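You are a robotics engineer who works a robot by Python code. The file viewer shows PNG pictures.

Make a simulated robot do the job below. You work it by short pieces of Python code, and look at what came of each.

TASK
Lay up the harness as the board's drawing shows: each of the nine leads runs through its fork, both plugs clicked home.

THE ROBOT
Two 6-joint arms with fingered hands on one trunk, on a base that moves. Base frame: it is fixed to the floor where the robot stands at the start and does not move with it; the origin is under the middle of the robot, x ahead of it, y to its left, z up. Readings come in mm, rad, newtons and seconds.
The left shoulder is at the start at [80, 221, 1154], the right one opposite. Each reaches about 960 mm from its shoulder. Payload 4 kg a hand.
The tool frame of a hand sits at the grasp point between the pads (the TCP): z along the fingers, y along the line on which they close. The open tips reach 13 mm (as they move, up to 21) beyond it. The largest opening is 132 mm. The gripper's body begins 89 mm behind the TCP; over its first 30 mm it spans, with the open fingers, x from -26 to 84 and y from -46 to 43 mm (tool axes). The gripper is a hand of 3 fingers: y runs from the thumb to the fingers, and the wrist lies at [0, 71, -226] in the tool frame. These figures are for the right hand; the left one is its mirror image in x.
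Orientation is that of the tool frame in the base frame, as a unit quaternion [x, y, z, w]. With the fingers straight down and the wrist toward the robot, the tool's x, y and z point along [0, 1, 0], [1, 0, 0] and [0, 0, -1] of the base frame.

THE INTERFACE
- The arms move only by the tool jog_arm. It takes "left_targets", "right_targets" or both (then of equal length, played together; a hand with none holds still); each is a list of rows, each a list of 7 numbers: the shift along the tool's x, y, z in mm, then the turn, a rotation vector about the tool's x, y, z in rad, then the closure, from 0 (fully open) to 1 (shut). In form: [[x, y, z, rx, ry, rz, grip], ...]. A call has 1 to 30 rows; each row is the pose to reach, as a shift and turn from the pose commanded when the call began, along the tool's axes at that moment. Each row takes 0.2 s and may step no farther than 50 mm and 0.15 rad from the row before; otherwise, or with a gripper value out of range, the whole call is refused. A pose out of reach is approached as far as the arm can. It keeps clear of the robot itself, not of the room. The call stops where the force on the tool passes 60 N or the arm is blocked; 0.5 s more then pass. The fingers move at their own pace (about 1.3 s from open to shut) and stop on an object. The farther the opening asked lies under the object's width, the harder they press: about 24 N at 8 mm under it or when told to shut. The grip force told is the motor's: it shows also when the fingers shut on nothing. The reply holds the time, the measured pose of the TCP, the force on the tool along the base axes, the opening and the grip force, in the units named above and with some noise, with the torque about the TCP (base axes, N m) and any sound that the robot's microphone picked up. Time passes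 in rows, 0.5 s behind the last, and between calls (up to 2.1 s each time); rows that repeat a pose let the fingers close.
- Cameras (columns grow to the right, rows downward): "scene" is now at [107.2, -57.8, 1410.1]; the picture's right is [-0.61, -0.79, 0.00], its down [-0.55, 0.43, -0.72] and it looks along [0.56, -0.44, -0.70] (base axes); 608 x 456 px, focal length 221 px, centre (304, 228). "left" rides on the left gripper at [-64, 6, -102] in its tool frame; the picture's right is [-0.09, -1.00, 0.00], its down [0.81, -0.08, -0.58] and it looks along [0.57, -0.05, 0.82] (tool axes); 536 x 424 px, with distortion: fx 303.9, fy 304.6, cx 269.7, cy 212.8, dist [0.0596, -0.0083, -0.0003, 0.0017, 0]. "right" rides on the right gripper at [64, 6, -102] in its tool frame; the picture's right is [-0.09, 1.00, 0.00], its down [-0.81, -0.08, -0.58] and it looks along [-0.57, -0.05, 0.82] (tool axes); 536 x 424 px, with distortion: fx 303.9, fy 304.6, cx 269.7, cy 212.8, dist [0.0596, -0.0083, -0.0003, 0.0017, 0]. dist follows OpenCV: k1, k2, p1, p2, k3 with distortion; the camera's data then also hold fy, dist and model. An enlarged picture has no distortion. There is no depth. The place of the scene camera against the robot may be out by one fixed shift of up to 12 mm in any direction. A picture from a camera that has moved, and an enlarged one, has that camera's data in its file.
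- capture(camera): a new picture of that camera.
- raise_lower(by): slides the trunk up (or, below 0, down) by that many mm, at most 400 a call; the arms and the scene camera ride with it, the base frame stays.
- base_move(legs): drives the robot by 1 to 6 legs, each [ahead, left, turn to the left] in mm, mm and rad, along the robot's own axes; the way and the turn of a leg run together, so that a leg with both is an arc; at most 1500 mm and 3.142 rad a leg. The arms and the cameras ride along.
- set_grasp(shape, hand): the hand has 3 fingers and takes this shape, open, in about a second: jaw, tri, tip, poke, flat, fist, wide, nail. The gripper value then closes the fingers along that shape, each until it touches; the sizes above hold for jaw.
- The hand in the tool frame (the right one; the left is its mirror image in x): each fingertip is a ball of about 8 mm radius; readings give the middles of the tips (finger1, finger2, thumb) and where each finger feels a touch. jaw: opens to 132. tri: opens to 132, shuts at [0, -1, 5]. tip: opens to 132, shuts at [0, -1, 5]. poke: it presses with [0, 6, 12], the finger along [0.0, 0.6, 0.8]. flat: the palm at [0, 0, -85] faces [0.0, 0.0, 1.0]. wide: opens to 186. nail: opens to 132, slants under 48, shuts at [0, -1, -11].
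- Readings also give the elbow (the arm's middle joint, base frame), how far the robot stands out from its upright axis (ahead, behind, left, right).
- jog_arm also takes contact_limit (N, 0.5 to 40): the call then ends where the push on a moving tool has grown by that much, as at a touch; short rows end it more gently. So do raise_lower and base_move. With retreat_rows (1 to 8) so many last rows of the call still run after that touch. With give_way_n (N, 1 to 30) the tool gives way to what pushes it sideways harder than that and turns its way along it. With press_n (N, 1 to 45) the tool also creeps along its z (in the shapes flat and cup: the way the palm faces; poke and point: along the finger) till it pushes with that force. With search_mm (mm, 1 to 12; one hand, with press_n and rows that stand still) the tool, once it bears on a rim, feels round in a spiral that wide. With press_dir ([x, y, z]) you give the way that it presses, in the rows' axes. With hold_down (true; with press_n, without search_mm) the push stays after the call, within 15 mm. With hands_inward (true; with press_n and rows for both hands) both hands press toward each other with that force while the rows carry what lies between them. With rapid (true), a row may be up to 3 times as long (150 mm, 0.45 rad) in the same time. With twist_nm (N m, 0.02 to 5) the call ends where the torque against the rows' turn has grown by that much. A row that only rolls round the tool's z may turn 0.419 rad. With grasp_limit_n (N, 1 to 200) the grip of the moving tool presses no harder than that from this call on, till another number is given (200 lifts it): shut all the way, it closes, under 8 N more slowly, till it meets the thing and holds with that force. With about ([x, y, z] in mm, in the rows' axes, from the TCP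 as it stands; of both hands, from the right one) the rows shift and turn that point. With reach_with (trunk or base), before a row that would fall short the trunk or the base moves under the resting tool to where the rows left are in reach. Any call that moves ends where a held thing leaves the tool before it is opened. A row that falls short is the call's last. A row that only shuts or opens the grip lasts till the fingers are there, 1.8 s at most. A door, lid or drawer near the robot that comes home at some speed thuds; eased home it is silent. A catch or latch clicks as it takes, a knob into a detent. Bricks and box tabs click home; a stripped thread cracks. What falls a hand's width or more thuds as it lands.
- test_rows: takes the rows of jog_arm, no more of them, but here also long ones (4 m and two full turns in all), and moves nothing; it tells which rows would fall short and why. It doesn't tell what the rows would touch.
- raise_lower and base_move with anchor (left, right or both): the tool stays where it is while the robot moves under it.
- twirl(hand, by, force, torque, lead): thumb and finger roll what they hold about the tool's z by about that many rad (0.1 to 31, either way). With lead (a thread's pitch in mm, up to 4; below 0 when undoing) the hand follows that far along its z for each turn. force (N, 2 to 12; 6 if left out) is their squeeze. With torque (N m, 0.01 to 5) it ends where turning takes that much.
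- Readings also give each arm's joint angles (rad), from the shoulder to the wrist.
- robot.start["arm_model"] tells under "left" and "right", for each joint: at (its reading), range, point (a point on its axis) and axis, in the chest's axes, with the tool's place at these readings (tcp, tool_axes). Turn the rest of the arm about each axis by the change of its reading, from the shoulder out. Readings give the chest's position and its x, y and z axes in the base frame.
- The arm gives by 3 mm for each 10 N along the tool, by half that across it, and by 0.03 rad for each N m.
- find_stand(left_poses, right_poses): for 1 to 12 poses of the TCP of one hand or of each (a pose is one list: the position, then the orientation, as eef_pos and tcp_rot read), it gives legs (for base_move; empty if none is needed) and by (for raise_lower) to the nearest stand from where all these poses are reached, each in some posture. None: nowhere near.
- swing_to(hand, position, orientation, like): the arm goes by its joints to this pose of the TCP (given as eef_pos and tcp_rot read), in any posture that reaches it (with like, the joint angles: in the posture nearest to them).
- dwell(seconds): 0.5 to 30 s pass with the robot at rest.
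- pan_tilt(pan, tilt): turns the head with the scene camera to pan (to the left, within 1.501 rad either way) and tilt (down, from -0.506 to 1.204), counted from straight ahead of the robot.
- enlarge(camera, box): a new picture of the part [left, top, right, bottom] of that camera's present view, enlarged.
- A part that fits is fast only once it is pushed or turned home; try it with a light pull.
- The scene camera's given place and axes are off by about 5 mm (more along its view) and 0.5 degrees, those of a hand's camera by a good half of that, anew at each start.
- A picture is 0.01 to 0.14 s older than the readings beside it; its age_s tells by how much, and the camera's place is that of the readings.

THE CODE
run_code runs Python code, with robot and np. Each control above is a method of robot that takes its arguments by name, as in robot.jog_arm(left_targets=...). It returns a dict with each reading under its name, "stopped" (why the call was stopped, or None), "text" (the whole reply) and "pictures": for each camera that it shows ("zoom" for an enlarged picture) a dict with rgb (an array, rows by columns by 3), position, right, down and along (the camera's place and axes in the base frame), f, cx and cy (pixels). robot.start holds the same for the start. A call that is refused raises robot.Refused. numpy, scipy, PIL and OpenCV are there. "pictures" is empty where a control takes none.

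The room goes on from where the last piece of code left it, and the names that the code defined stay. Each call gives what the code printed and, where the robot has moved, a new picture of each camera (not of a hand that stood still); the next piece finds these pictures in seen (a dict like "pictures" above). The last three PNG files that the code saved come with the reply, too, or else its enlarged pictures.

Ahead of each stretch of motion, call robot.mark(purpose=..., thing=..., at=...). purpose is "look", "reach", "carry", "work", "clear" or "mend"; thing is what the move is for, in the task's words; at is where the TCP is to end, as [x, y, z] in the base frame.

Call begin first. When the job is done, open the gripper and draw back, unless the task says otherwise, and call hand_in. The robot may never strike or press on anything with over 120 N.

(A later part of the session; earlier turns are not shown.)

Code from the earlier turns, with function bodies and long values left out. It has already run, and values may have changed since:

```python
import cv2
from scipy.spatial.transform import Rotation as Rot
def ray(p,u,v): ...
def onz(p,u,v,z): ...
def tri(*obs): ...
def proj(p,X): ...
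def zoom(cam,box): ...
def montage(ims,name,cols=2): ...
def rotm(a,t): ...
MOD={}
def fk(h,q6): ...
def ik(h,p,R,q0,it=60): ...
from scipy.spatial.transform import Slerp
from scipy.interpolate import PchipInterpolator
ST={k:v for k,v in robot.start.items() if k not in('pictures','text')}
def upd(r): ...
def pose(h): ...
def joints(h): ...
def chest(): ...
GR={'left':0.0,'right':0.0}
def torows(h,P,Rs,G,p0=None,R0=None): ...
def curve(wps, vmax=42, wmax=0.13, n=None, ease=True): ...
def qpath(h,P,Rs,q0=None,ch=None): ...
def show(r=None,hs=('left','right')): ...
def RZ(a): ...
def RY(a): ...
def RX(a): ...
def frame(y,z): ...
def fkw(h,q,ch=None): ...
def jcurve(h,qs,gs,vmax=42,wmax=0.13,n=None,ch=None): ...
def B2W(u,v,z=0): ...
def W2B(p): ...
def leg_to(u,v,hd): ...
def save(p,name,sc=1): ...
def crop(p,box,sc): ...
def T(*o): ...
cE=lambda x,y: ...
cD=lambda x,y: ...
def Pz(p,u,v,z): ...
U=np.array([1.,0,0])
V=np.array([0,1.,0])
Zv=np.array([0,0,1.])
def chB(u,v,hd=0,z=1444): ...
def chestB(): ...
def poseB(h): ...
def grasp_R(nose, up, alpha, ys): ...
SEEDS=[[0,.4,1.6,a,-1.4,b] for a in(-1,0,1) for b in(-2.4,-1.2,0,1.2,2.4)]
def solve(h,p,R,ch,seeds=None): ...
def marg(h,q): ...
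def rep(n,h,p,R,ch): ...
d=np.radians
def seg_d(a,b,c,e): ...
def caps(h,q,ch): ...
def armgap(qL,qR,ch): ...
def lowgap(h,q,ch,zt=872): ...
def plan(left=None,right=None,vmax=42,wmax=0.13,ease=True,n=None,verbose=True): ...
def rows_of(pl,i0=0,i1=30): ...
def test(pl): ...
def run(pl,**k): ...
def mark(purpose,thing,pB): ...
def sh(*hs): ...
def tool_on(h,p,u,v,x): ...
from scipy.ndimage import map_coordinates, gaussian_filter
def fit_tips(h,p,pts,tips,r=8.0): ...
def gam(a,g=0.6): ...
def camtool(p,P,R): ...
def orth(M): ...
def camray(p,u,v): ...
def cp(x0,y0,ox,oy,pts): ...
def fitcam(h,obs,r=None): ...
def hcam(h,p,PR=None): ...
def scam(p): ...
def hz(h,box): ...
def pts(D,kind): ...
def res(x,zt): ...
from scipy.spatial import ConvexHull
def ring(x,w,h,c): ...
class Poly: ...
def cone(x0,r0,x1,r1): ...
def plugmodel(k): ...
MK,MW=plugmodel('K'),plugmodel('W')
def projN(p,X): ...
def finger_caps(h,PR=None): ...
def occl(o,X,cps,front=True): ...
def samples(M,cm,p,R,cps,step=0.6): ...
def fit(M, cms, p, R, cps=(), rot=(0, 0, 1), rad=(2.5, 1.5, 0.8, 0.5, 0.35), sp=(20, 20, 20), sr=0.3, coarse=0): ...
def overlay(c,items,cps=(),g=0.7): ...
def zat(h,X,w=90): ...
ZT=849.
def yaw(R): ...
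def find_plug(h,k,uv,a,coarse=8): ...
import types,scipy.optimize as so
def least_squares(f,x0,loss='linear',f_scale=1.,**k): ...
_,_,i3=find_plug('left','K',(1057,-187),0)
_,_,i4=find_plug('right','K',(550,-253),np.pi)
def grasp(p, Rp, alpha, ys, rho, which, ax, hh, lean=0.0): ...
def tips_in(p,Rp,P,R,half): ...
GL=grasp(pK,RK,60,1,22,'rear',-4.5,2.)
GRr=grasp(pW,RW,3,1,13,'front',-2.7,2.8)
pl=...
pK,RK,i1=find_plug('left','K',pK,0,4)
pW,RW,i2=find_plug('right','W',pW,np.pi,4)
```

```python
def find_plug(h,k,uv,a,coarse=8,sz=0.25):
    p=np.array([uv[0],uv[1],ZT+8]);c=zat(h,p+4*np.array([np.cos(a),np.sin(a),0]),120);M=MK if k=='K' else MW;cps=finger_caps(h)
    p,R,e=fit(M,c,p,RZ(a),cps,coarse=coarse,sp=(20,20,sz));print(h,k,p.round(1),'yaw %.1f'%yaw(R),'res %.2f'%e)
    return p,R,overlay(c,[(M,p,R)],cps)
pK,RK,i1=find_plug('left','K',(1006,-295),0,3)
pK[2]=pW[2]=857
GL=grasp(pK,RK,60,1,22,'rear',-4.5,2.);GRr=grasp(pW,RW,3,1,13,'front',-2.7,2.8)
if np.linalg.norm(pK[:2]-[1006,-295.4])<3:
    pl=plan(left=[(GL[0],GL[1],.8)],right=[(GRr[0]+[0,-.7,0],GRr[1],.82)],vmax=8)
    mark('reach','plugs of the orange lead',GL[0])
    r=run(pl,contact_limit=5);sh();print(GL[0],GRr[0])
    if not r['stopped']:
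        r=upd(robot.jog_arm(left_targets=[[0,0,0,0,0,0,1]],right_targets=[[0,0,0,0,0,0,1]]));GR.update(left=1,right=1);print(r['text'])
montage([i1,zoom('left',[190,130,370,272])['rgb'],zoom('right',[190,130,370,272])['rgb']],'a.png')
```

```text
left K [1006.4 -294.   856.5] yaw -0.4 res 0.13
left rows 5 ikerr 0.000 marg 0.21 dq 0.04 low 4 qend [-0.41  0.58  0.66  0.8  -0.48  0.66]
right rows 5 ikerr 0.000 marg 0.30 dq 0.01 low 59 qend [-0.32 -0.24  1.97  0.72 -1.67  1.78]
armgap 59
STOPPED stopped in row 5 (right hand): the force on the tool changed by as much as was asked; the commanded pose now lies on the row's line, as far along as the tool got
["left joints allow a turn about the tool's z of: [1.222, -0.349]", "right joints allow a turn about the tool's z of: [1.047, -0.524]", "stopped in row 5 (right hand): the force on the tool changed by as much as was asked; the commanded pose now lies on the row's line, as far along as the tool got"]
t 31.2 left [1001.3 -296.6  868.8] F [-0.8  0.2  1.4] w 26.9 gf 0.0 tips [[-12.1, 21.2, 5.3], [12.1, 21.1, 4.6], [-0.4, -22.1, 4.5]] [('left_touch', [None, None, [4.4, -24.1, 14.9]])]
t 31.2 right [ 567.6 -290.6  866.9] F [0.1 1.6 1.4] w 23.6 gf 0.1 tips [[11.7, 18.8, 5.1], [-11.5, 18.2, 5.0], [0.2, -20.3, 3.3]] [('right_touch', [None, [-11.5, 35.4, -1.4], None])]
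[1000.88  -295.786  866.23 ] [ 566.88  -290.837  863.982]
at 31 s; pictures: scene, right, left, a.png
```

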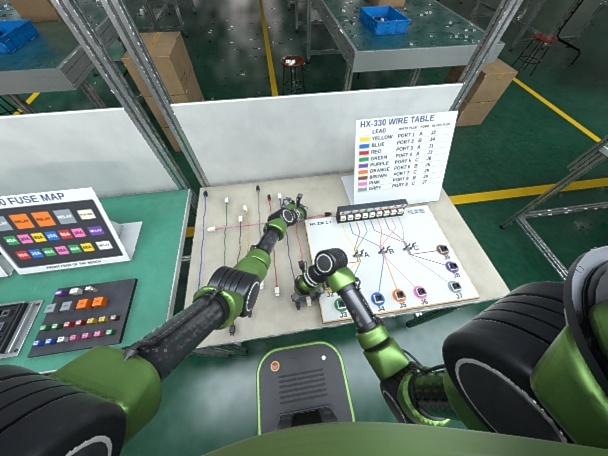

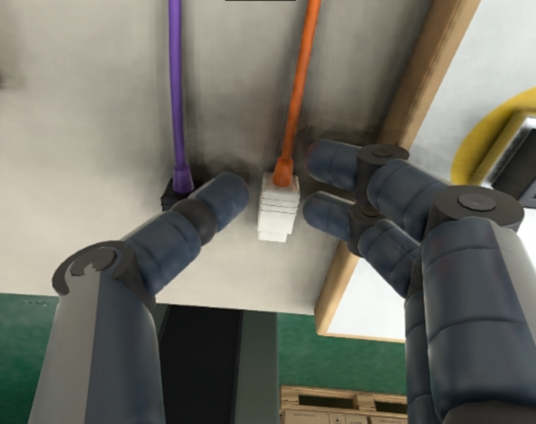

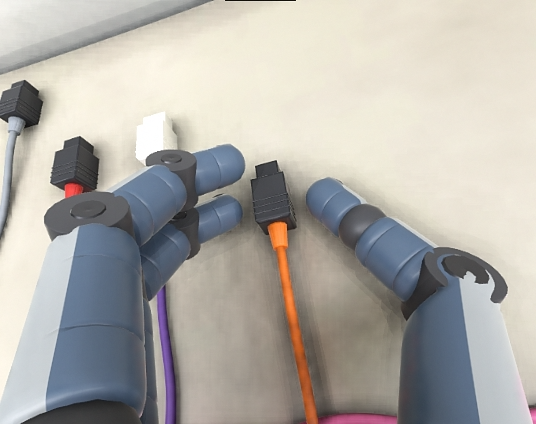

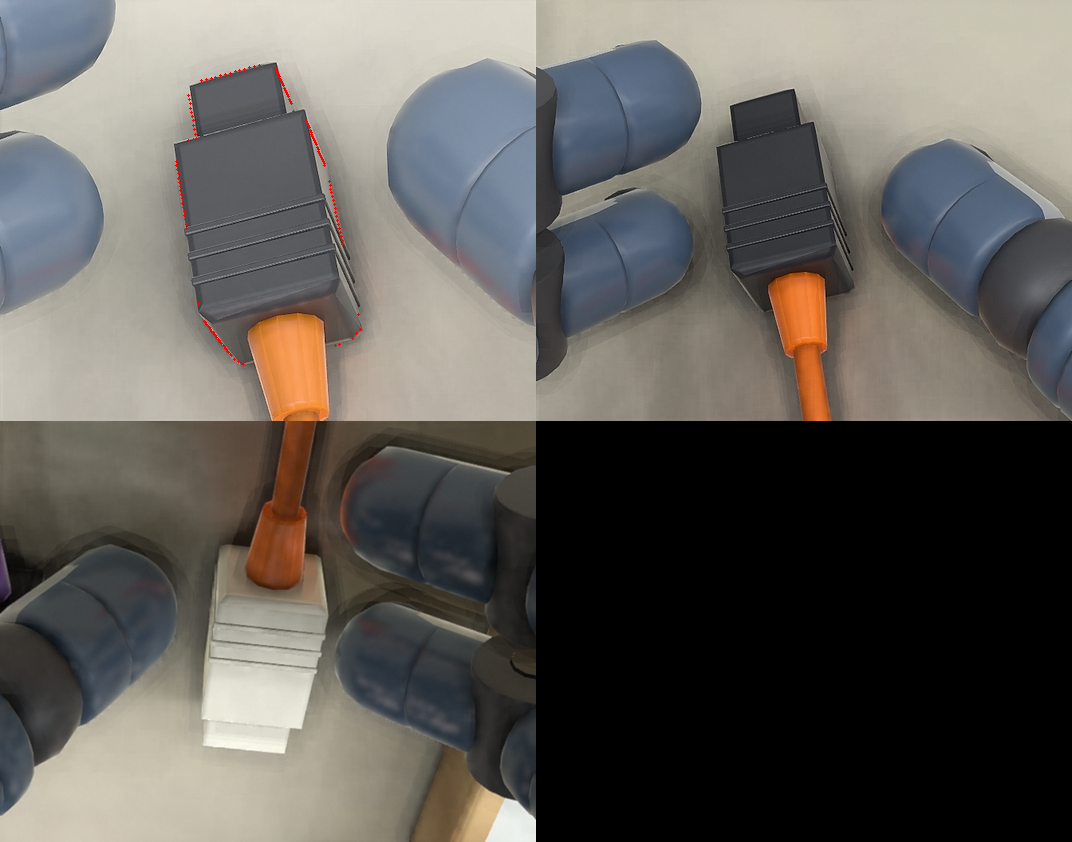

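```python
for h in('left','right'):
    P,R=poseB(h);print(h,[(P+R@np.array(t)).round(1) for t in ST[h+'_touch'] if t])
ZT=850.
def rel(h,dB,g,rv=(0,0,0)):
    R=poseB(h)[1];return [*map(float,R.T@np.array(dB,float)),*map(float,R.T@np.array(rv,float)),float(g)]
def jog(**k):
    for h in('left','right'): ST.pop(h+'_touch',None)
    r=upd(robot.jog_arm(**k))
    for h in('left','right'):
        if k.get(h+'_targets'): GR[h]=k[h+'_targets'][-1][6]
    print([l for l in r['text'].split('\n') if not l.startswith(('t:','left_','right_','trunk travel','robot x','stands out','chest ','head pan','left joints','right joints'))]);return r
r=jog(left_targets=[rel('left',[0,0,0],.87),rel('left',[0,0,-.8],.95),rel('left',[0,0,-.8],1)],right_targets=[rel('right',[0,0,0],.87),rel('right',[0,0,-.8],.95),rel('right',[0,0,-.8],1)]);sh()
montage([zoom('left',[190,130,370,272])['rgb'],zoom('right',[190,130,370,272])['rgb']],'a.png')
```

```text
left [array([1007.5, -317.4,  850. ])]
right [array([ 564.2, -327.7,  868.7])]
[]
t 33.5 left [1001.2 -296.   868.2] F [-0.4  0.7 -0.4] w 11.9 gf 24.2 tips [[-12.0, 1.2, -0.3], [12.0, 15.9, 4.9], [-0.1, -7.3, 0.2]] [('left_touch', [None, [8.9, 12.3, 3.6], [2.4, -2.2, 2.0]])]
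t 33.5 right [ 567.7 -293.   866.6] F [-0.3  0.1  3.7] w 15.5 gf 24.1 tips [[11.4, 11.5, 3.2], [-12.2, 13.6, 4.1], [0.4, -10.0, 1.5]] [('right_touch', [[11.3, 7.3, 5.6], [-11.2, 8.1, 3.8], [-0.8, -5.3, 1.8]])]
at 35 s; pictures: scene, right, left, a.png
```

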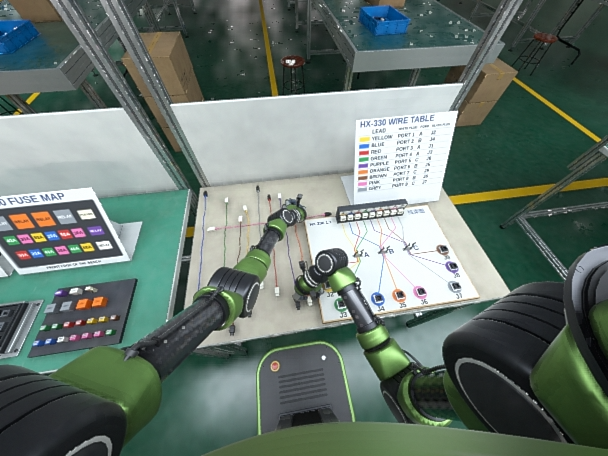

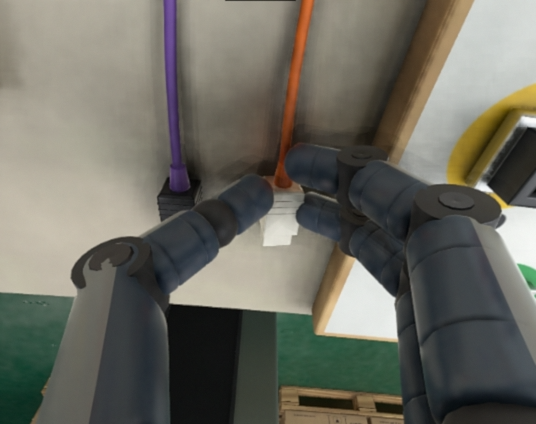

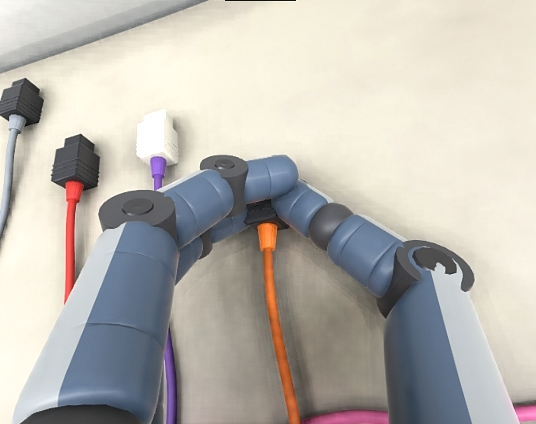

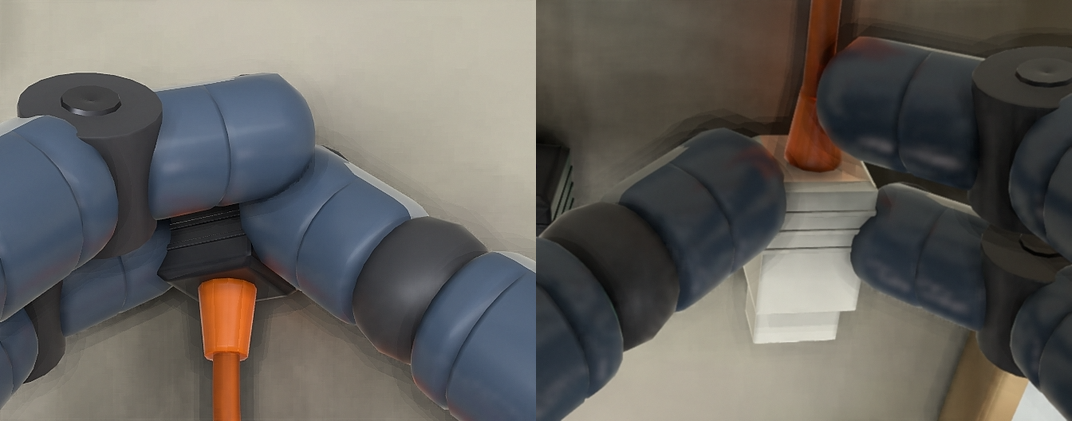

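```python
pK[2]=pW[2]=858
def inplug(h,p,Rp):
    P,R=poseB(h);print(h,'tips',np.array([Rp.T@(P+R@np.array(t)-p) for t in ST[h+'_fingertips']]).round(1).tolist(),'touch',[(Rp.T@(P+R@np.array(t)-p)).round(1).tolist() if t else None for t in ST.get(h+'_touch',[])])
inplug('left',pK,RK);inplug('right',pW,RW)
cL=hz('left',[222,180,312,251]);cR=hz('right',[235,175,325,246])
save(cL,'a.png',2);save(cR,'b.png',2)
montage([overlay(cL,[(MK,pK,RK)]),overlay(cR,[(MW,pW,RW)])],'c.png')
```

```text
left tips [[0.3, -5.4, 20.4], [-3.6, 17.2, 3.3], [-6.3, -8.9, 7.8]] touch [None, [-3.9, 12.7, 5.2], [-5.0, -3.2, 6.6]]
right tips [[-23.1, 10.0, 4.7], [-0.6, 17.3, 5.1], [-7.8, -8.5, 7.2]] touch [[-22.0, 6.0, 2.3], [-0.4, 11.7, 5.4], [-7.6, -3.7, 6.9]]
at 38 s; pictures: a.png, b.png, c.png
```

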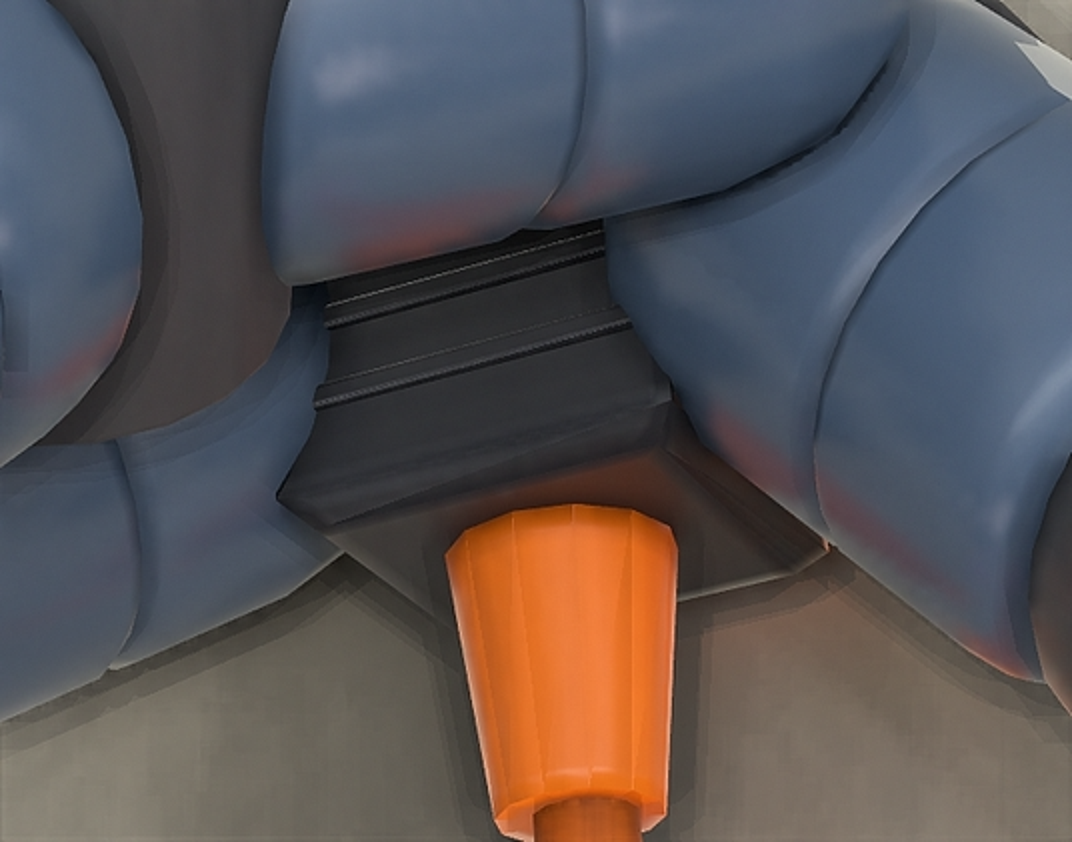

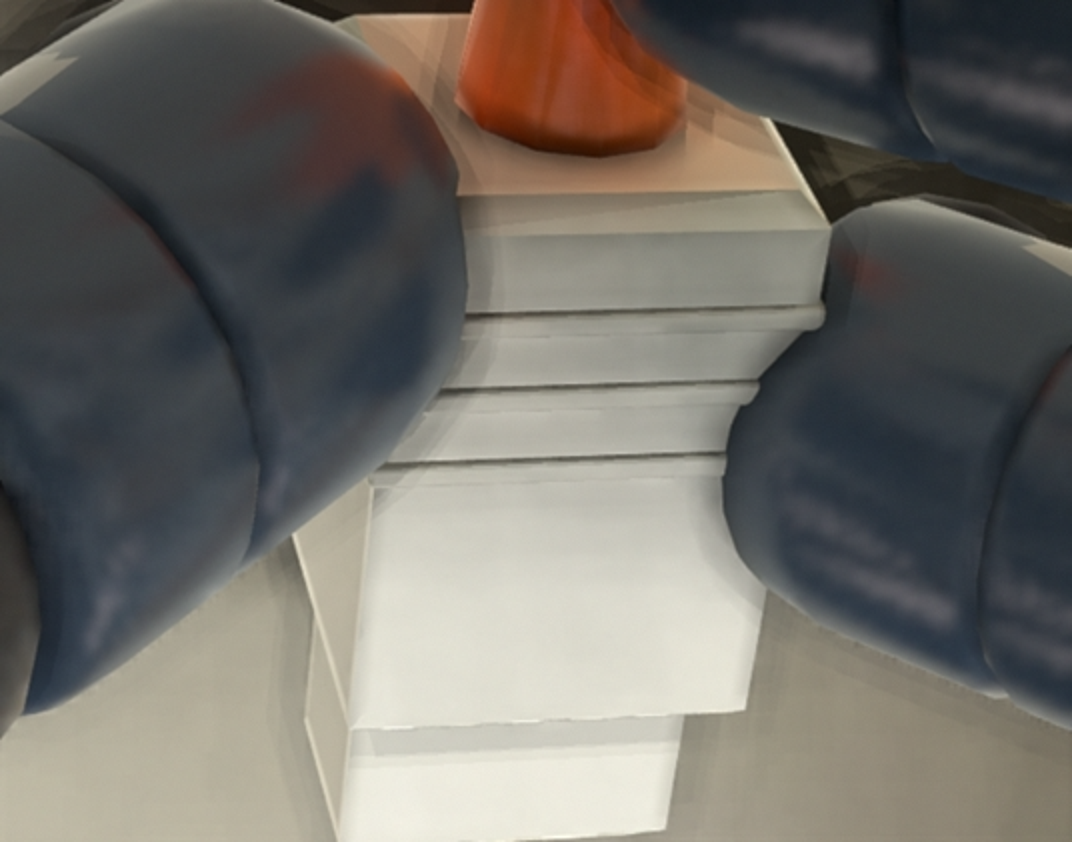

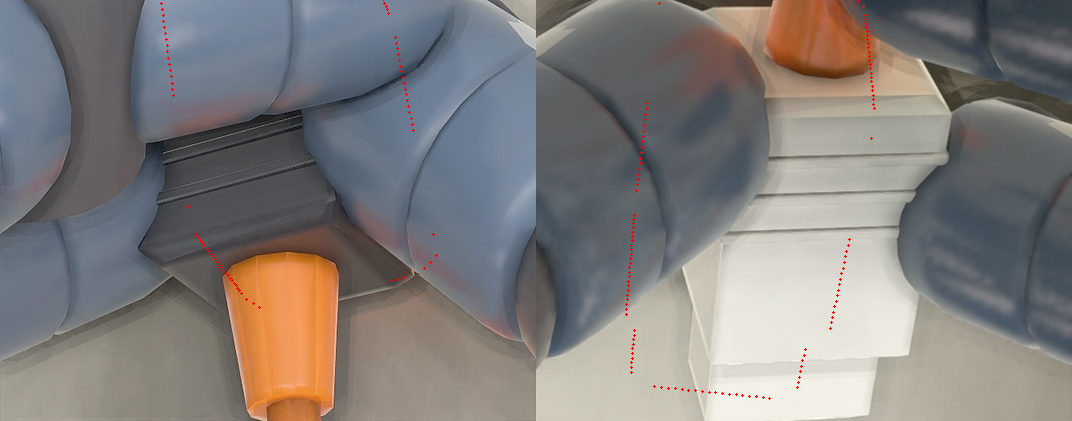

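```python
def pnp(obs,p,R,sp=(20,20,20),sr=(.5,.5,.5)):
    def PRx(x): return p+x[:3],R@Rot.from_rotvec(x[3:]).as_matrix()
    def res(x):
        pp,RR=PRx(x);o=[]
        for c,l in obs:
            sc=c['f']/np.linalg.norm(pp-c['position'])
            o+=list(((projN(c,np.array([a for a,b in l],float)@RR.T+pp)-np.array([b for a,b in l],float))/sc/.2).ravel())
        return np.r_[o,x[:3]/np.array(sp),x[3:]/np.array(sr)]
    s=least_squares(res,np.zeros(6));print('pnp rms mm %.2f'%(np.sqrt(np.mean(s.fun[:-6]**2))*.2));return PRx(s.x)
h2=lambda l:[(a,(u/2,v/2)) for a,(u,v) in l]
pw,Rw=pnp([(cR,h2([((11,-7.2,7.7),(354,728)),((11,7.4,7.5),(746,710)),((-9.6,7.5,7.5),(830,226)),((-11,6.2,6.7),(800,190)),((-11,6.2,-6.5),(768,118)),((-11,-6,-6.8),(352,15)),((19.4,6.4,4.2),(666,828)),((19.4,-6.5,-4),(305,720))]))],pW,RW,sp=(10,10,1))
print(pw.round(1),np.degrees(Rot.from_matrix(RW.T@Rw).as_rotvec()).round(1));inplug('right',pw,Rw)
pk,Rk=pnp([(cL,h2([((-9.6,7.5,7.3),(277,496)),((-11,6.1,6.6),(330,527)),((-11,-6.1,6.6),(660,450)),((-9.6,-7.2,7.7),(670,400)),((-9.6,-7.5,-7.3),(828,548)),((-11,-6.1,-6.6),(795,573))]))],pK,RK,sp=(5,5,1))
print(pk.round(1),np.degrees(Rot.from_matrix(RK.T@Rk).as_rotvec()).round(1));inplug('left',pk,Rk)
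sz=zat('scene',pK,40);sz2=zat('scene',pW,40)
montage([overlay(cL,[(MK,pk,Rk)]),overlay(cR,[(MW,pw,Rw)]),sz['rgb'],sz2['rgb']],'c.png')
```

```text
pnp rms mm 1.06
[ 554.5 -297.1  855.9] [-7.1 -8.6  0.2]
right tips [[-25.2, 3.6, 11.2], [-2.7, 10.9, 9.1], [-9.9, -15.0, 9.1]] touch [[-24.4, -0.2, 8.2], [-2.5, 5.3, 8.7], [-9.7, -10.2, 9.4]]
pnp rms mm 0.14
[1005.3 -292.   858.7] [-8.9  0.4 -4.4]
left tips [[1.9, -10.2, 18.3], [-3.6, 14.4, 4.9], [-4.4, -12.2, 5.3]] touch [None, [-3.7, 9.6, 6.1], [-3.5, -6.3, 5.0]]
at 42 s; pictures: c.png
```

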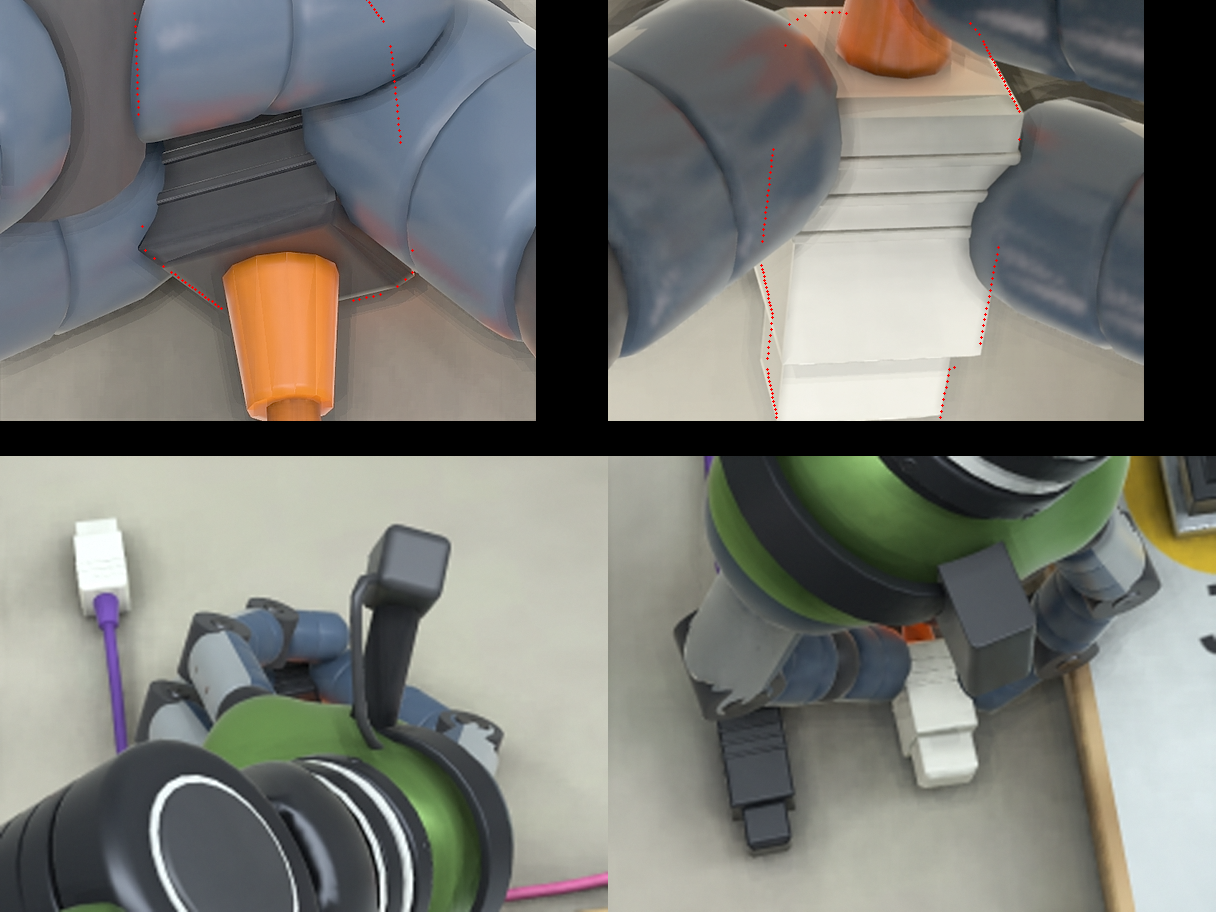

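```python
PL_,RL_=poseB('left');PR_,RR_=poseB('right')
def tool_of(h,p,Rp):
    P,R=poseB(h);return R.T@(p-P),R.T@Rp
def held(h): 
    P,R=poseB(h);return P+R@HOLD[h][0],R@HOLD[h][1]
HOLD={'left':tool_of('left',pk,Rk),'right':tool_of('right',pW+[-1,-3.5,0],RW@RX(-.12))}
pl=plan(left=[(PL_+[-4,0,18],RL_,1),(PL_+[-25,0,60],RL_,1)],right=[(PR_+[2,0,18],RR_,1),(PR_+[10,0,60],RR_,1)],vmax=16)
mark('carry','orange lead',PR_+[10,0,60])
r=run(pl);sh()
cL=hz('left',[222,180,312,251]);cR=hz('right',[225,170,335,257])
save(cR,'b.png',2)
montage([overlay(cL,[(MK,*held('left'))]),zat('scene',held('right')[0],40)['rgb']],'c.png')
```

```text
left rows 6 ikerr 0.000 marg 0.29 dq 0.11 low 13 qend [-0.43  0.41  1.13  0.51 -0.7   1.01]
right rows 6 ikerr 0.000 marg 0.18 dq 0.03 low 68 qend [-0.31 -0.18  2.11  0.74 -1.83  1.91]
armgap 36
["left joints allow a turn about the tool's z of: [2.443, -0.698]", "right joints allow a turn about the tool's z of: [1.047, -0.175]"]
t 43.8 left [ 974.6 -295.7  928.9] F [ 0.4 -0.2 -1.1] w 7.1 gf 24.0 tips [[-11.3, -1.1, 0.1], [12.3, 14.3, 5.1], [-0.8, -8.8, 3.0]] [('left_touch', [None, [9.8, 10.7, 4.1], [1.7, -4.6, 3.4]])]
t 43.8 right [ 575.3 -293.1  925.9] F [-0.8  0.3  1.1] w 14.2 gf 24.0 tips [[12.0, 9.3, 3.6], [-11.6, 15.0, 5.2], [0.2, -9.7, 0.0]] [('right_touch', [[9.7, 5.9, 8.9], [-10.9, 9.9, 3.7], [-0.5, -4.4, 2.9]])]
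at 44 s; pictures: scene, right, left, b.png, c.png
```

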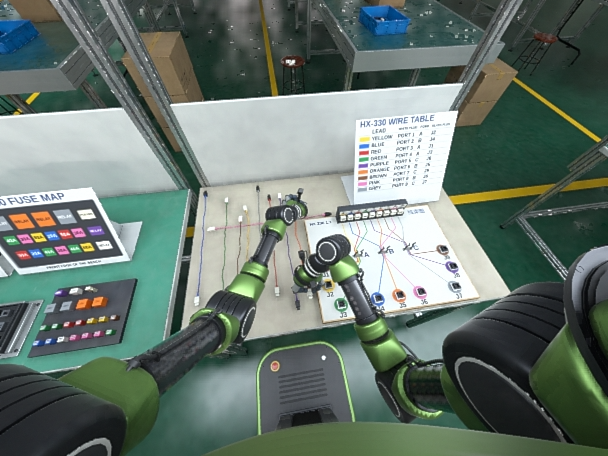

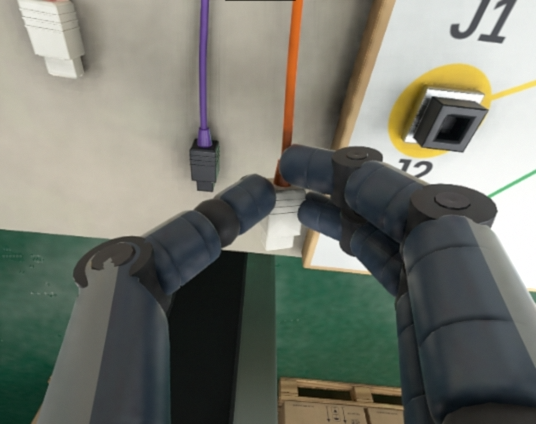

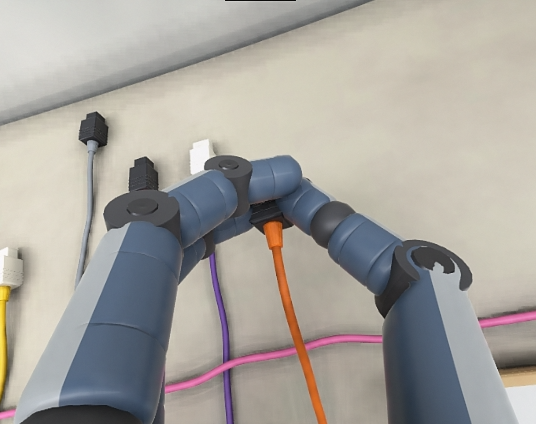

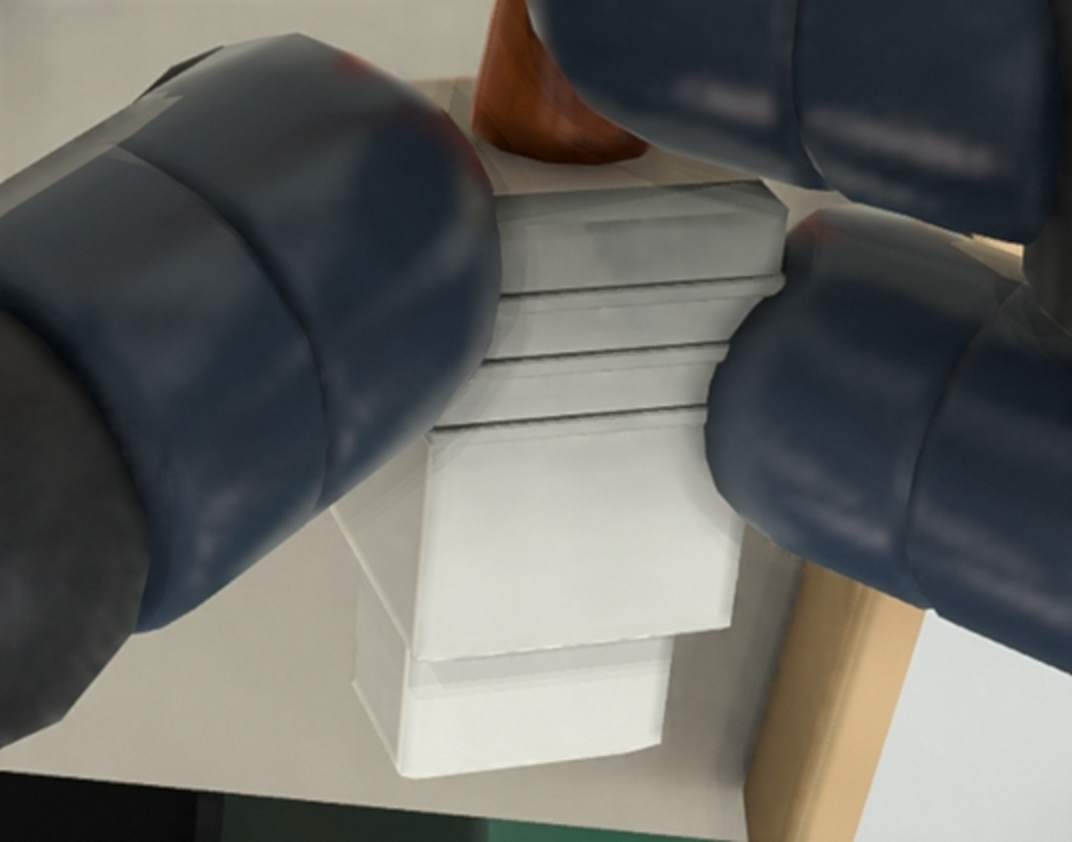

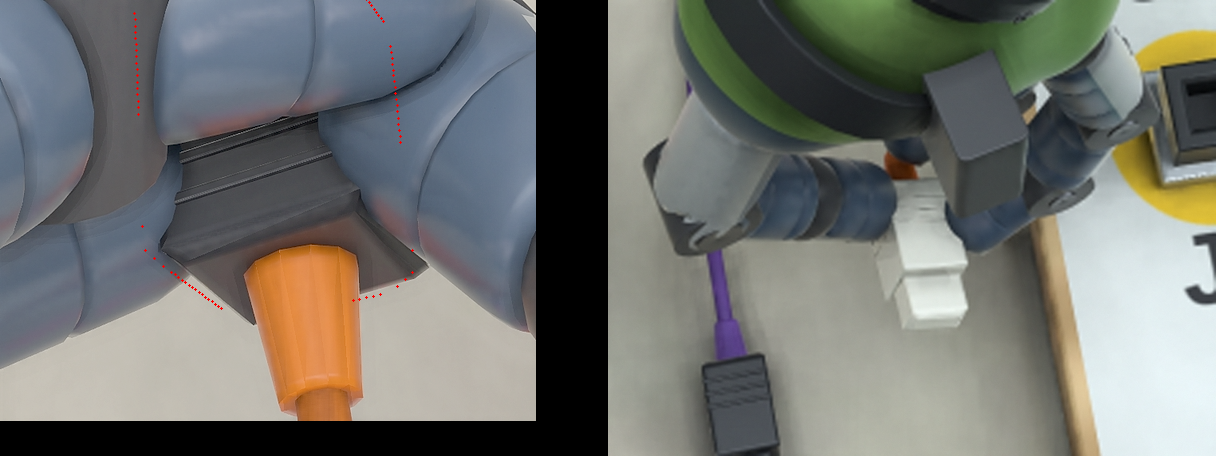

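```python
p_,R_=held('right')
pw,Rw=pnp([(cR,h2([((11,-7.2,7.7),(415,659)),((11,7.4,7.5),(731,627)),((-9.6,7.5,7.5),(787,208)),((-11,6.2,6.7),(760,181)),((19.4,6.4,4.2),(662,743)),((19.5,-6.2,4.3),(400,772)),((19.4,-6.5,-4),(353,681)),((11,-7.5,-7.3),(333,510))]))],p_,R_,sp=(3,3,3))
print(pw.round(1),np.degrees(Rot.from_matrix(RW.T@Rw).as_rotvec()).round(1));inplug('right',pw,Rw)
cR2=hz('right',[225,170,335,257]);cL2=hz('left',[222,180,312,251])
montage([overlay(cR,[(MW,pw,Rw)]),overlay(cR2,[(MW,pw,Rw)]),overlay(cL,[(MK,*held('left'))]),overlay(cL2,[(MK,*held('left'))])],'c.png')
```

```text
pnp rms mm 0.21
[ 563.8 -296.7  917.2] [-15.2 -12.4   1.3]
right tips [[-23.4, 1.4, 10.2], [-1.7, 12.0, 8.0], [-8.2, -15.0, 6.9]] touch [[-21.4, 0.1, 3.9], [-1.3, 6.7, 8.0], [-8.8, -9.1, 5.6]]
at 44 s; pictures: c.png
```

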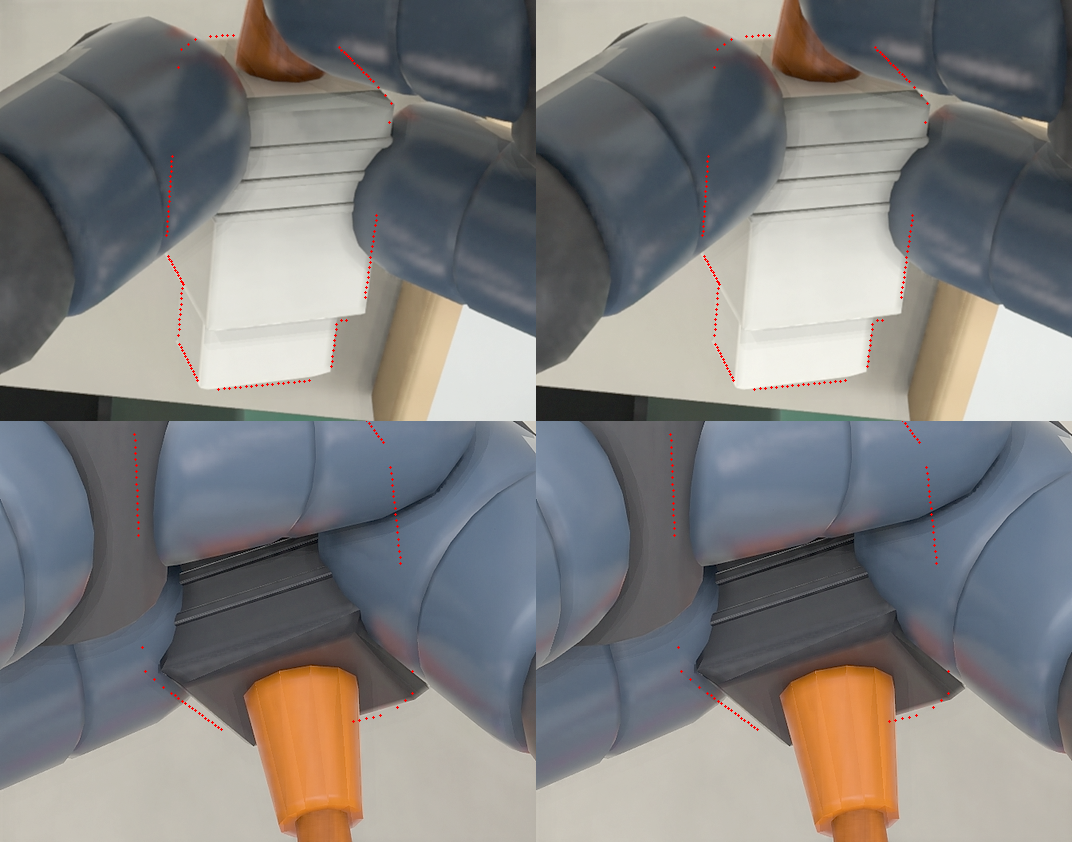

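```python
HOLD['right']=tool_of('right',pw,Rw)
def hand_for(h,p,Rp):
    t,Rt=HOLD[h];R=Rp@Rt.T;return np.array(p,float)-R@t,R
def socketR(w): w=np.array(w,float);return np.c_[-Zv,np.cross(w,-Zv),w]
ch=chestB()
PRe,RRe=hand_for('right',[800,-655,915],np.eye(3));print(PRe,RRe);rep('pre','right',PRe,RRe,ch);rep('home','right',*hand_for('right',[850,-655,890],np.eye(3)),ch)
for p in ([740,-380,1100],[700,-380,1080],[480,-580,1000],[480,-580,920],[520,-620,890]): rep(str(p),'left',*hand_for('left',p,socketR(V)),ch)
qe=solve('right',PRe,RRe,ch)[0];q0=joints('right')
for t in np.linspace(0,1,7):
    x,R,P=fkw('right',q0+(qe-q0)*t,ch);print(round(t,2),x.round(0),'z',R[:,2].round(2),'nose',(R@HOLD['right'][1])[:,0].round(2))
```

```text
[ 790.383 -660.86   924.719] [[-0.973 -0.17  -0.155]
 [-0.207  0.942  0.265]
 [ 0.101  0.29  -0.952]]
pre                   right  [ 0.38  0.44  1.35 -0.39 -1.64 -2.25] err 0.000 marg 0.37 elbow [ 497. -525. 1121.] wrist [ 813. -654. 1160.]
home                  right  [ 0.35  0.59  1.04 -0.39 -1.49 -2.15] err 0.000 marg 0.51 elbow [ 541. -534. 1152.] wrist [ 863. -654. 1135.]
[740, -380, 1100]     left   [-0.5   0.35  1.9   0.38 -1.38 -2.85] err 0.000 marg 0.15 elbow [ 463.  -89. 1104.] wrist [ 716. -230. 1291.]
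[700, -380, 1080]     left   [-0.55  0.25  1.99  0.35 -1.36 -2.83] err 0.000 marg 0.18 elbow [ 428.  -76. 1089.] wrist [ 676. -230. 1271.]
[480, -580, 1000]     left   [-1.25  0.21  1.79 -0.25 -1.09 -2.2 ] err 0.000 marg 0.62 elbow [ 354. -119. 1084.] wrist [ 456. -430. 1191.]
[480, -580, 920]      left   [-1.25  0.17  1.61 -0.3  -0.87 -2.13] err 0.000 marg 0.62 elbow [ 350. -104. 1079.] wrist [ 456. -430. 1111.]
[520, -620, 890]      left   [-1.2   0.31  1.33 -0.28 -0.73 -2.14] err 0.000 marg 0.67 elbow [ 372. -149. 1097.] wrist [ 496. -470. 1081.]
0.0 [ 575. -293.  927.] z [-0.05 -0.   -1.  ] nose [-0.98 -0.04  0.21]
0.17 [ 703. -334.  918.] z [ 0.39 -0.03 -0.92] nose [-0.9 -0.4 -0.2]
0.33 [ 800. -376.  930.] z [ 0.66  0.05 -0.75] nose [-0.54 -0.77 -0.33]
0.5 [ 857. -418.  939.] z [ 0.73  0.23 -0.65] nose [-0.05 -0.98 -0.17]
0.67 [ 872. -472.  933.] z [ 0.59  0.39 -0.7 ] nose [ 0.45 -0.89  0.1 ]
0.83 [ 847. -552.  920.] z [ 0.28  0.42 -0.86] nose [ 0.84 -0.5   0.2 ]
1.0 [ 790. -661.  925.] z [-0.15  0.27 -0.95] nose [1. 0. 0.]
at 44 s; pictures: none, as the robot has not moved
```

```python
def ikpos(h,p,q,ch):
    c,C=ch;p=C.T@(np.array(p,float)-c);q=q.copy();m=MOD[h]
    for i in range(50):
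        x,Rx,P,A=fk(h,q);e=p-x
        if np.linalg.norm(e)<.01: break
        J=np.cross(A[:3],x-P[:3]).T;dq=J.T@np.linalg.solve(J@J.T+100*np.eye(3),e);q[:3]=np.clip(q[:3]+dq*min(1,.3/np.abs(dq).max()),m['lo'][:3],m['hi'][:3])
    return q
def wristpath(h,Ps,Re,g,fr=None,n=24,start=None,ch=None,qe=None):
    # TCP through the points Ps, wrist joints blended evenly; g: grip, one value or one for each point
    ch=ch or chestB();p0,R0=start or poseB(h);q0=solve(h,p0,R0,ch,[joints(h)]+SEEDS)[0]
    Ps=np.r_[[p0],np.array(Ps,float)]
    if qe is None:
        qe,e=solve(h,Ps[-1],Re,ch)
        if e>2e-3: print('END NOT IN REACH',h,e,qe)
    T_=np.linspace(0,1,len(Ps));f=PchipInterpolator(T_,Ps);W=[];q=q0.copy();G=np.r_[GR[h],np.broadcast_to(g,len(Ps)-1)]
    for t in np.linspace(0,1,n+1)[1:]:
        s_=t if fr is None else np.interp(t,T_,[0]+list(fr))
        q[3:]=(q0+(qe-q0)*s_)[3:];q=ikpos(h,f(t),q,ch);W.append((f(t),fkw(h,q,ch)[1],np.interp(t,T_,G)))
    W[-1]=(Ps[-1],Re,G[-1]);return W
def sync(left=None,right=None,vmax=42,wmax=0.135,ease=True):
    # dense waypoint lists of equal length, played in step
    W={h:[(*poseB(h),GR[h])]+w for h,w in(('left',left),('right',right)) if w}
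    n=len(next(iter(W.values())));ds=np.full(n-1,1e-3)
    for w in W.values():
        Rr=Rot.from_matrix([x[1] for x in w]);ds=np.maximum(ds,np.maximum(np.linalg.norm(np.diff([x[0] for x in w],axis=0),axis=1)/vmax,(Rr[:-1].inv()*Rr[1:]).magnitude()/wmax))
    s=np.r_[0,np.cumsum(ds)];N=max(1,int(np.ceil(s[-1]+(1.5 if ease else 0))));wt=np.ones(N)
    if ease and N>=4: wt[0]=.5;wt[-1]=.35;wt[-2]=.75
    x=np.clip(np.cumsum(wt)/wt.sum()*s[-1],0,s[-1]);out={}
    for h,w in W.items(): out[h]=(PchipInterpolator(s,np.array([k[0] for k in w]))(x),Slerp(s,Rot.from_matrix([k[1] for k in w]))(x).as_matrix(),np.interp(x,s,[k[2] for k in w]))
    check(out);return out
def check(out,ch=None):
    ch=ch or chestB();Q={};N=len(next(iter(out.values()))[0])
    for h in('left','right'):
        if h in out:
            Q[h],er=qpath(h,*out[h][:2],ch=ch)
            print(h,'rows',N,'ikerr %.3f'%er.max(),'marg %.2f'%min(marg(h,q) for q in Q[h]),'dq %.2f'%np.abs(np.diff(np.r_[[joints(h)],Q[h]],axis=0)).max(),'low %.0f'%min(lowgap(h,q,ch,862) for q in Q[h]),'qend',Q[h][-1].round(2))
        else: Q[h]=np.array([joints(h)]*N)
    g=[armgap(a,b,ch) for a,b in zip(Q['left'],Q['right'])];print('armgap %.0f at %d'%(min(g),np.argmin(g)))
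    if len(out)==2: print('dist',np.linalg.norm(out['left'][0]-out['right'][0],axis=1)[::2].round(0))
PLe,RLe=hand_for('left',[730,-330,1090],socketR(V))
pl=sync(left=wristpath('left',[[960,-250,1010],[880,-220,1070],[790,-270,1090],PLe],RLe,1),right=wristpath('right',[[615,-385,1000],[690,-520,1010],[760,-625,975],PRe],RRe,1));test(pl)
```

```text
left rows 34 ikerr 0.000 marg 0.09 dq 0.14 low 78 qend [-0.41  0.27  1.99  0.45 -1.42 -2.92]
right rows 34 ikerr 0.000 marg 0.08 dq 0.15 low 124 qend [ 0.38  0.44  1.35 -0.39 -1.64 -2.25]
armgap 42 at 0
dist [398. 391. 382. 374. 367. 359. 355. 359. 364. 367. 370. 374. 376. 380. 383. 384. 384.]
left hand would fall short: row 22, 23, 24, 25, 26, 27, 28, 29, 30 (row 22: joint 6 at its end (1 is at the shoulder); short by 4.0 mm and 1.396 rad; another posture of the arm reaches the last pose; with reach_with the robot looks for a place from which the rows are in reach)
at 44 s; pictures: scene
```

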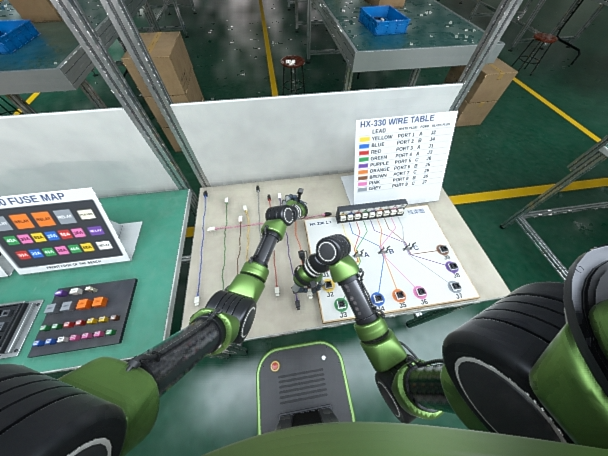

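```python
def flip(q):
    q=q.copy();q[3]+=np.pi if q[3]<0 else -np.pi;q[4]*=-1;q[5]+=np.pi if q[5]<0 else -np.pi;return q
for c_ in (chB(240,-230),chB(240,-230,0,1540),chB(300,-230),chB(300,-300),chB(240,-350),chB(240,-350,0,1540),chB(300,-350,0,1500),chB(240,-450),chB(240,-450,0,1540),chB(300,-450,0,1500)):
    o=[]
    for p in ([480,-580,1000],[520,-620,915],[520,-620,889]):
        q,e=solve('left',*hand_for('left',p,socketR(V)),c_);o.append(str(flip(q).round(2))+(' ERR' if e>2e-3 else ''))
    q,e=solve('right',*hand_for('right',[850,-655,890],np.eye(3)),c_)
    print(c_[0],*o,'| R %.2f %.3f'%(marg('right',q),e))
```

```text
[ 240. -230. 1444.] [-1.25  0.21  1.78  2.89  1.08  0.94] [-1.2   0.31  1.39  2.88  0.79  0.97] [-1.2   0.31  1.32  2.86  0.72  1.  ] | R 0.52 0.000
[ 240. -230. 1540.] [-1.25  0.16  1.56  2.84  0.82  1.03] [-1.2   0.35  1.05  2.76  0.51  1.13] [-1.2   0.38  0.93  2.68  0.42  1.22] | R 0.11 0.000
[ 300. -230. 1444.] [-1.39  0.17  1.83  2.78  1.13  1.06] [-1.32  0.26  1.47  2.77  0.85  1.11] [-1.32  0.26  1.39  2.74  0.78  1.15] | R 0.43 0.000
[ 300. -300. 1444.] [-1.35 -0.    2.04  2.81  1.16  1.02] [-1.28  0.07  1.7   2.83  0.88  1.04] [-1.28  0.07  1.63  2.81  0.81  1.07] | R 0.35 0.000
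[ 240. -350. 1444.] [-1.14 -0.08  2.12  3.    1.12  0.81] [-1.09  0.01  1.77  3.02  0.85  0.8 ] [-1.09  0.01  1.7   3.01  0.78  0.81] | R 0.38 0.000
[ 240. -350. 1540.] [-1.14 -0.13  1.89  2.96  0.83  0.87] [-1.09  0.02  1.48  2.97  0.57  0.86] [-1.09  0.04  1.39  2.95  0.5   0.89] | R 0.39 0.000
[ 300. -350. 1500.] [-1.32 -0.17  2.05  2.81  0.99  1.04] [-1.24 -0.06  1.68  2.82  0.73  1.05] [-1.24 -0.05  1.6   2.79  0.66  1.09] | R 0.45 0.000
[ 240. -450. 1444.] [-0.97 -0.32  2.34 -3.13  1.08  0.64] [-0.93 -0.21  2.   -3.1   0.85  0.6 ] [-0.93 -0.22  1.93 -3.09  0.77  0.59] | R 0.29 0.000
[ 240. -450. 1540.] [-0.97 -0.37  2.09 -3.13  0.78  0.64] [-0.93 -0.21  1.71 -3.08  0.57  0.58] [-0.93 -0.19  1.62 -3.07  0.49  0.57] | R 0.44 0.000
[ 300. -450. 1500.] [-1.2  -0.44  2.26  2.91  0.9   0.93] [-1.11 -0.3   1.91  2.96  0.68  0.87] [-1.11 -0.29  1.83  2.94  0.61  0.9 ] | R 0.36 0.000
at 44 s; pictures: none, as the robot has not moved
```

```python
def solve2(h,p,R,ch):
    # both wrist branches, limits ignored for the two rolls
    m=MOD[h];lo,hi=m['lo'].copy(),m['hi'].copy();m['lo'][[3,5]]=-9;m['hi'][[3,5]]=9
    try: q,e=solve(h,p,R,ch)
    finally: m['lo'],m['hi']=lo,hi
    q[[3,5]]=(q[[3,5]]+np.pi)%(2*np.pi)-np.pi;return q,e
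for c_ in (chB(240,-230),chB(240,-450),chB(240,-450,0,1560),chB(160,-450,0,1560),chB(160,-600,0,1560),chB(160,-750,0,1500),chB(100,-750,0,1500)):
    o=[]
    for p in ([520,-620,889],):
        q,e=solve2('left',*hand_for('left',p,socketR(-U)),c_);o.append(str(q.round(2))+str(flip(q).round(2))+(' ERR %.2f'%e if e>2e-3 else ''))
    print(c_[0],*o)
for c_ in (chB(300,-200,0,1500),chB(300,-230,0,1520),chB(300,-280,0,1540),chB(330,-260,0,1520),chB(280,-230,0,1520),chB(280,-280,-.3,1520)):
    o=[]
    for p in ([480,-580,1000],[520,-620,915],[520,-620,889]):
        q,e=solve2('left',*hand_for('left',p,socketR(V)),c_);o.append(str(flip(q).round(2))+(' ERR' if e>2e-3 else ''))
    q,e=solve('right',*hand_for('right',[850,-655,890],np.eye(3)),c_)
    print(c_[0],*o,'| R %.2f %.3f'%(marg('right',q),e))
```

```text
[ 240. -230. 1444.] [-1.49  0.83  0.45 -0.8  -1.77 -0.37][-1.49  0.83  0.45  2.35  1.77  2.77] ERR 0.04
[ 240. -450. 1444.] [-1.45  0.1   1.6  -0.93 -2.01 -0.74][-1.45  0.1   1.6   2.22  2.01  2.41] ERR 0.02
[ 240. -450. 1560.] [-1.45  0.15  1.19 -0.83 -1.8  -0.44][-1.45  0.15  1.19  2.31  1.8   2.7 ]
[ 160. -450. 1560.] [-1.26  0.2   1.12 -0.89 -1.65 -0.55][-1.26  0.2   1.12  2.25  1.65  2.59]
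[ 160. -600. 1560.] [-1.11 -0.19  1.56 -0.93 -1.56 -0.68][-1.11 -0.19  1.56  2.22  1.56  2.46]
[ 160. -750. 1500.] [-0.72 -0.54  1.99 -0.95 -1.29 -0.97][-0.72 -0.54  1.99  2.19  1.29  2.17]
[ 100. -750. 1500.] [-0.54 -0.41  1.91 -0.91 -1.18 -1.13][-0.54 -0.41  1.91  2.23  1.18  2.01]
[ 300. -200. 1500.] [-1.4   0.21  1.61  2.73  0.97  1.16] [-1.33  0.35  1.16  2.67  0.67  1.26] [-1.33  0.37  1.06  2.61  0.59  1.33] | R 0.62 0.000
[ 300. -230. 1520.] [-1.39  0.13  1.66  2.73  0.94  1.16] [-1.32  0.27  1.22  2.67  0.64  1.25] [-1.32  0.29  1.12  2.61  0.56  1.32] | R 0.64 0.000
[ 300. -280. 1540.] [-1.36 -0.01  1.76  2.74  0.89  1.15] [-1.29  0.14  1.34  2.69  0.61  1.22] [-1.29  0.16  1.24  2.63  0.54  1.29] | R 0.64 0.000
[ 330. -260. 1520.] [-1.45  0.04  1.77  2.68  0.98  1.22] [-1.37  0.17  1.37  2.64  0.7   1.29] [-1.37  0.18  1.27  2.59  0.63  1.36] | R 0.57 0.000
[ 280. -230. 1520.] [-1.34  0.14  1.65  2.77  0.92  1.11] [-1.28  0.29  1.2   2.71  0.62  1.2 ] [-1.28  0.31  1.09  2.65  0.54  1.27] | R 0.53 0.000
[ 280. -280. 1520.] [-1.16 -0.1   1.92  2.67  0.99  1.23] [-1.07  0.02  1.55  2.65  0.72  1.27] [-1.07  0.03  1.46  2.61  0.66  1.33] | R 0.17 0.000
at 44 s; pictures: none, as the robot has not moved
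```

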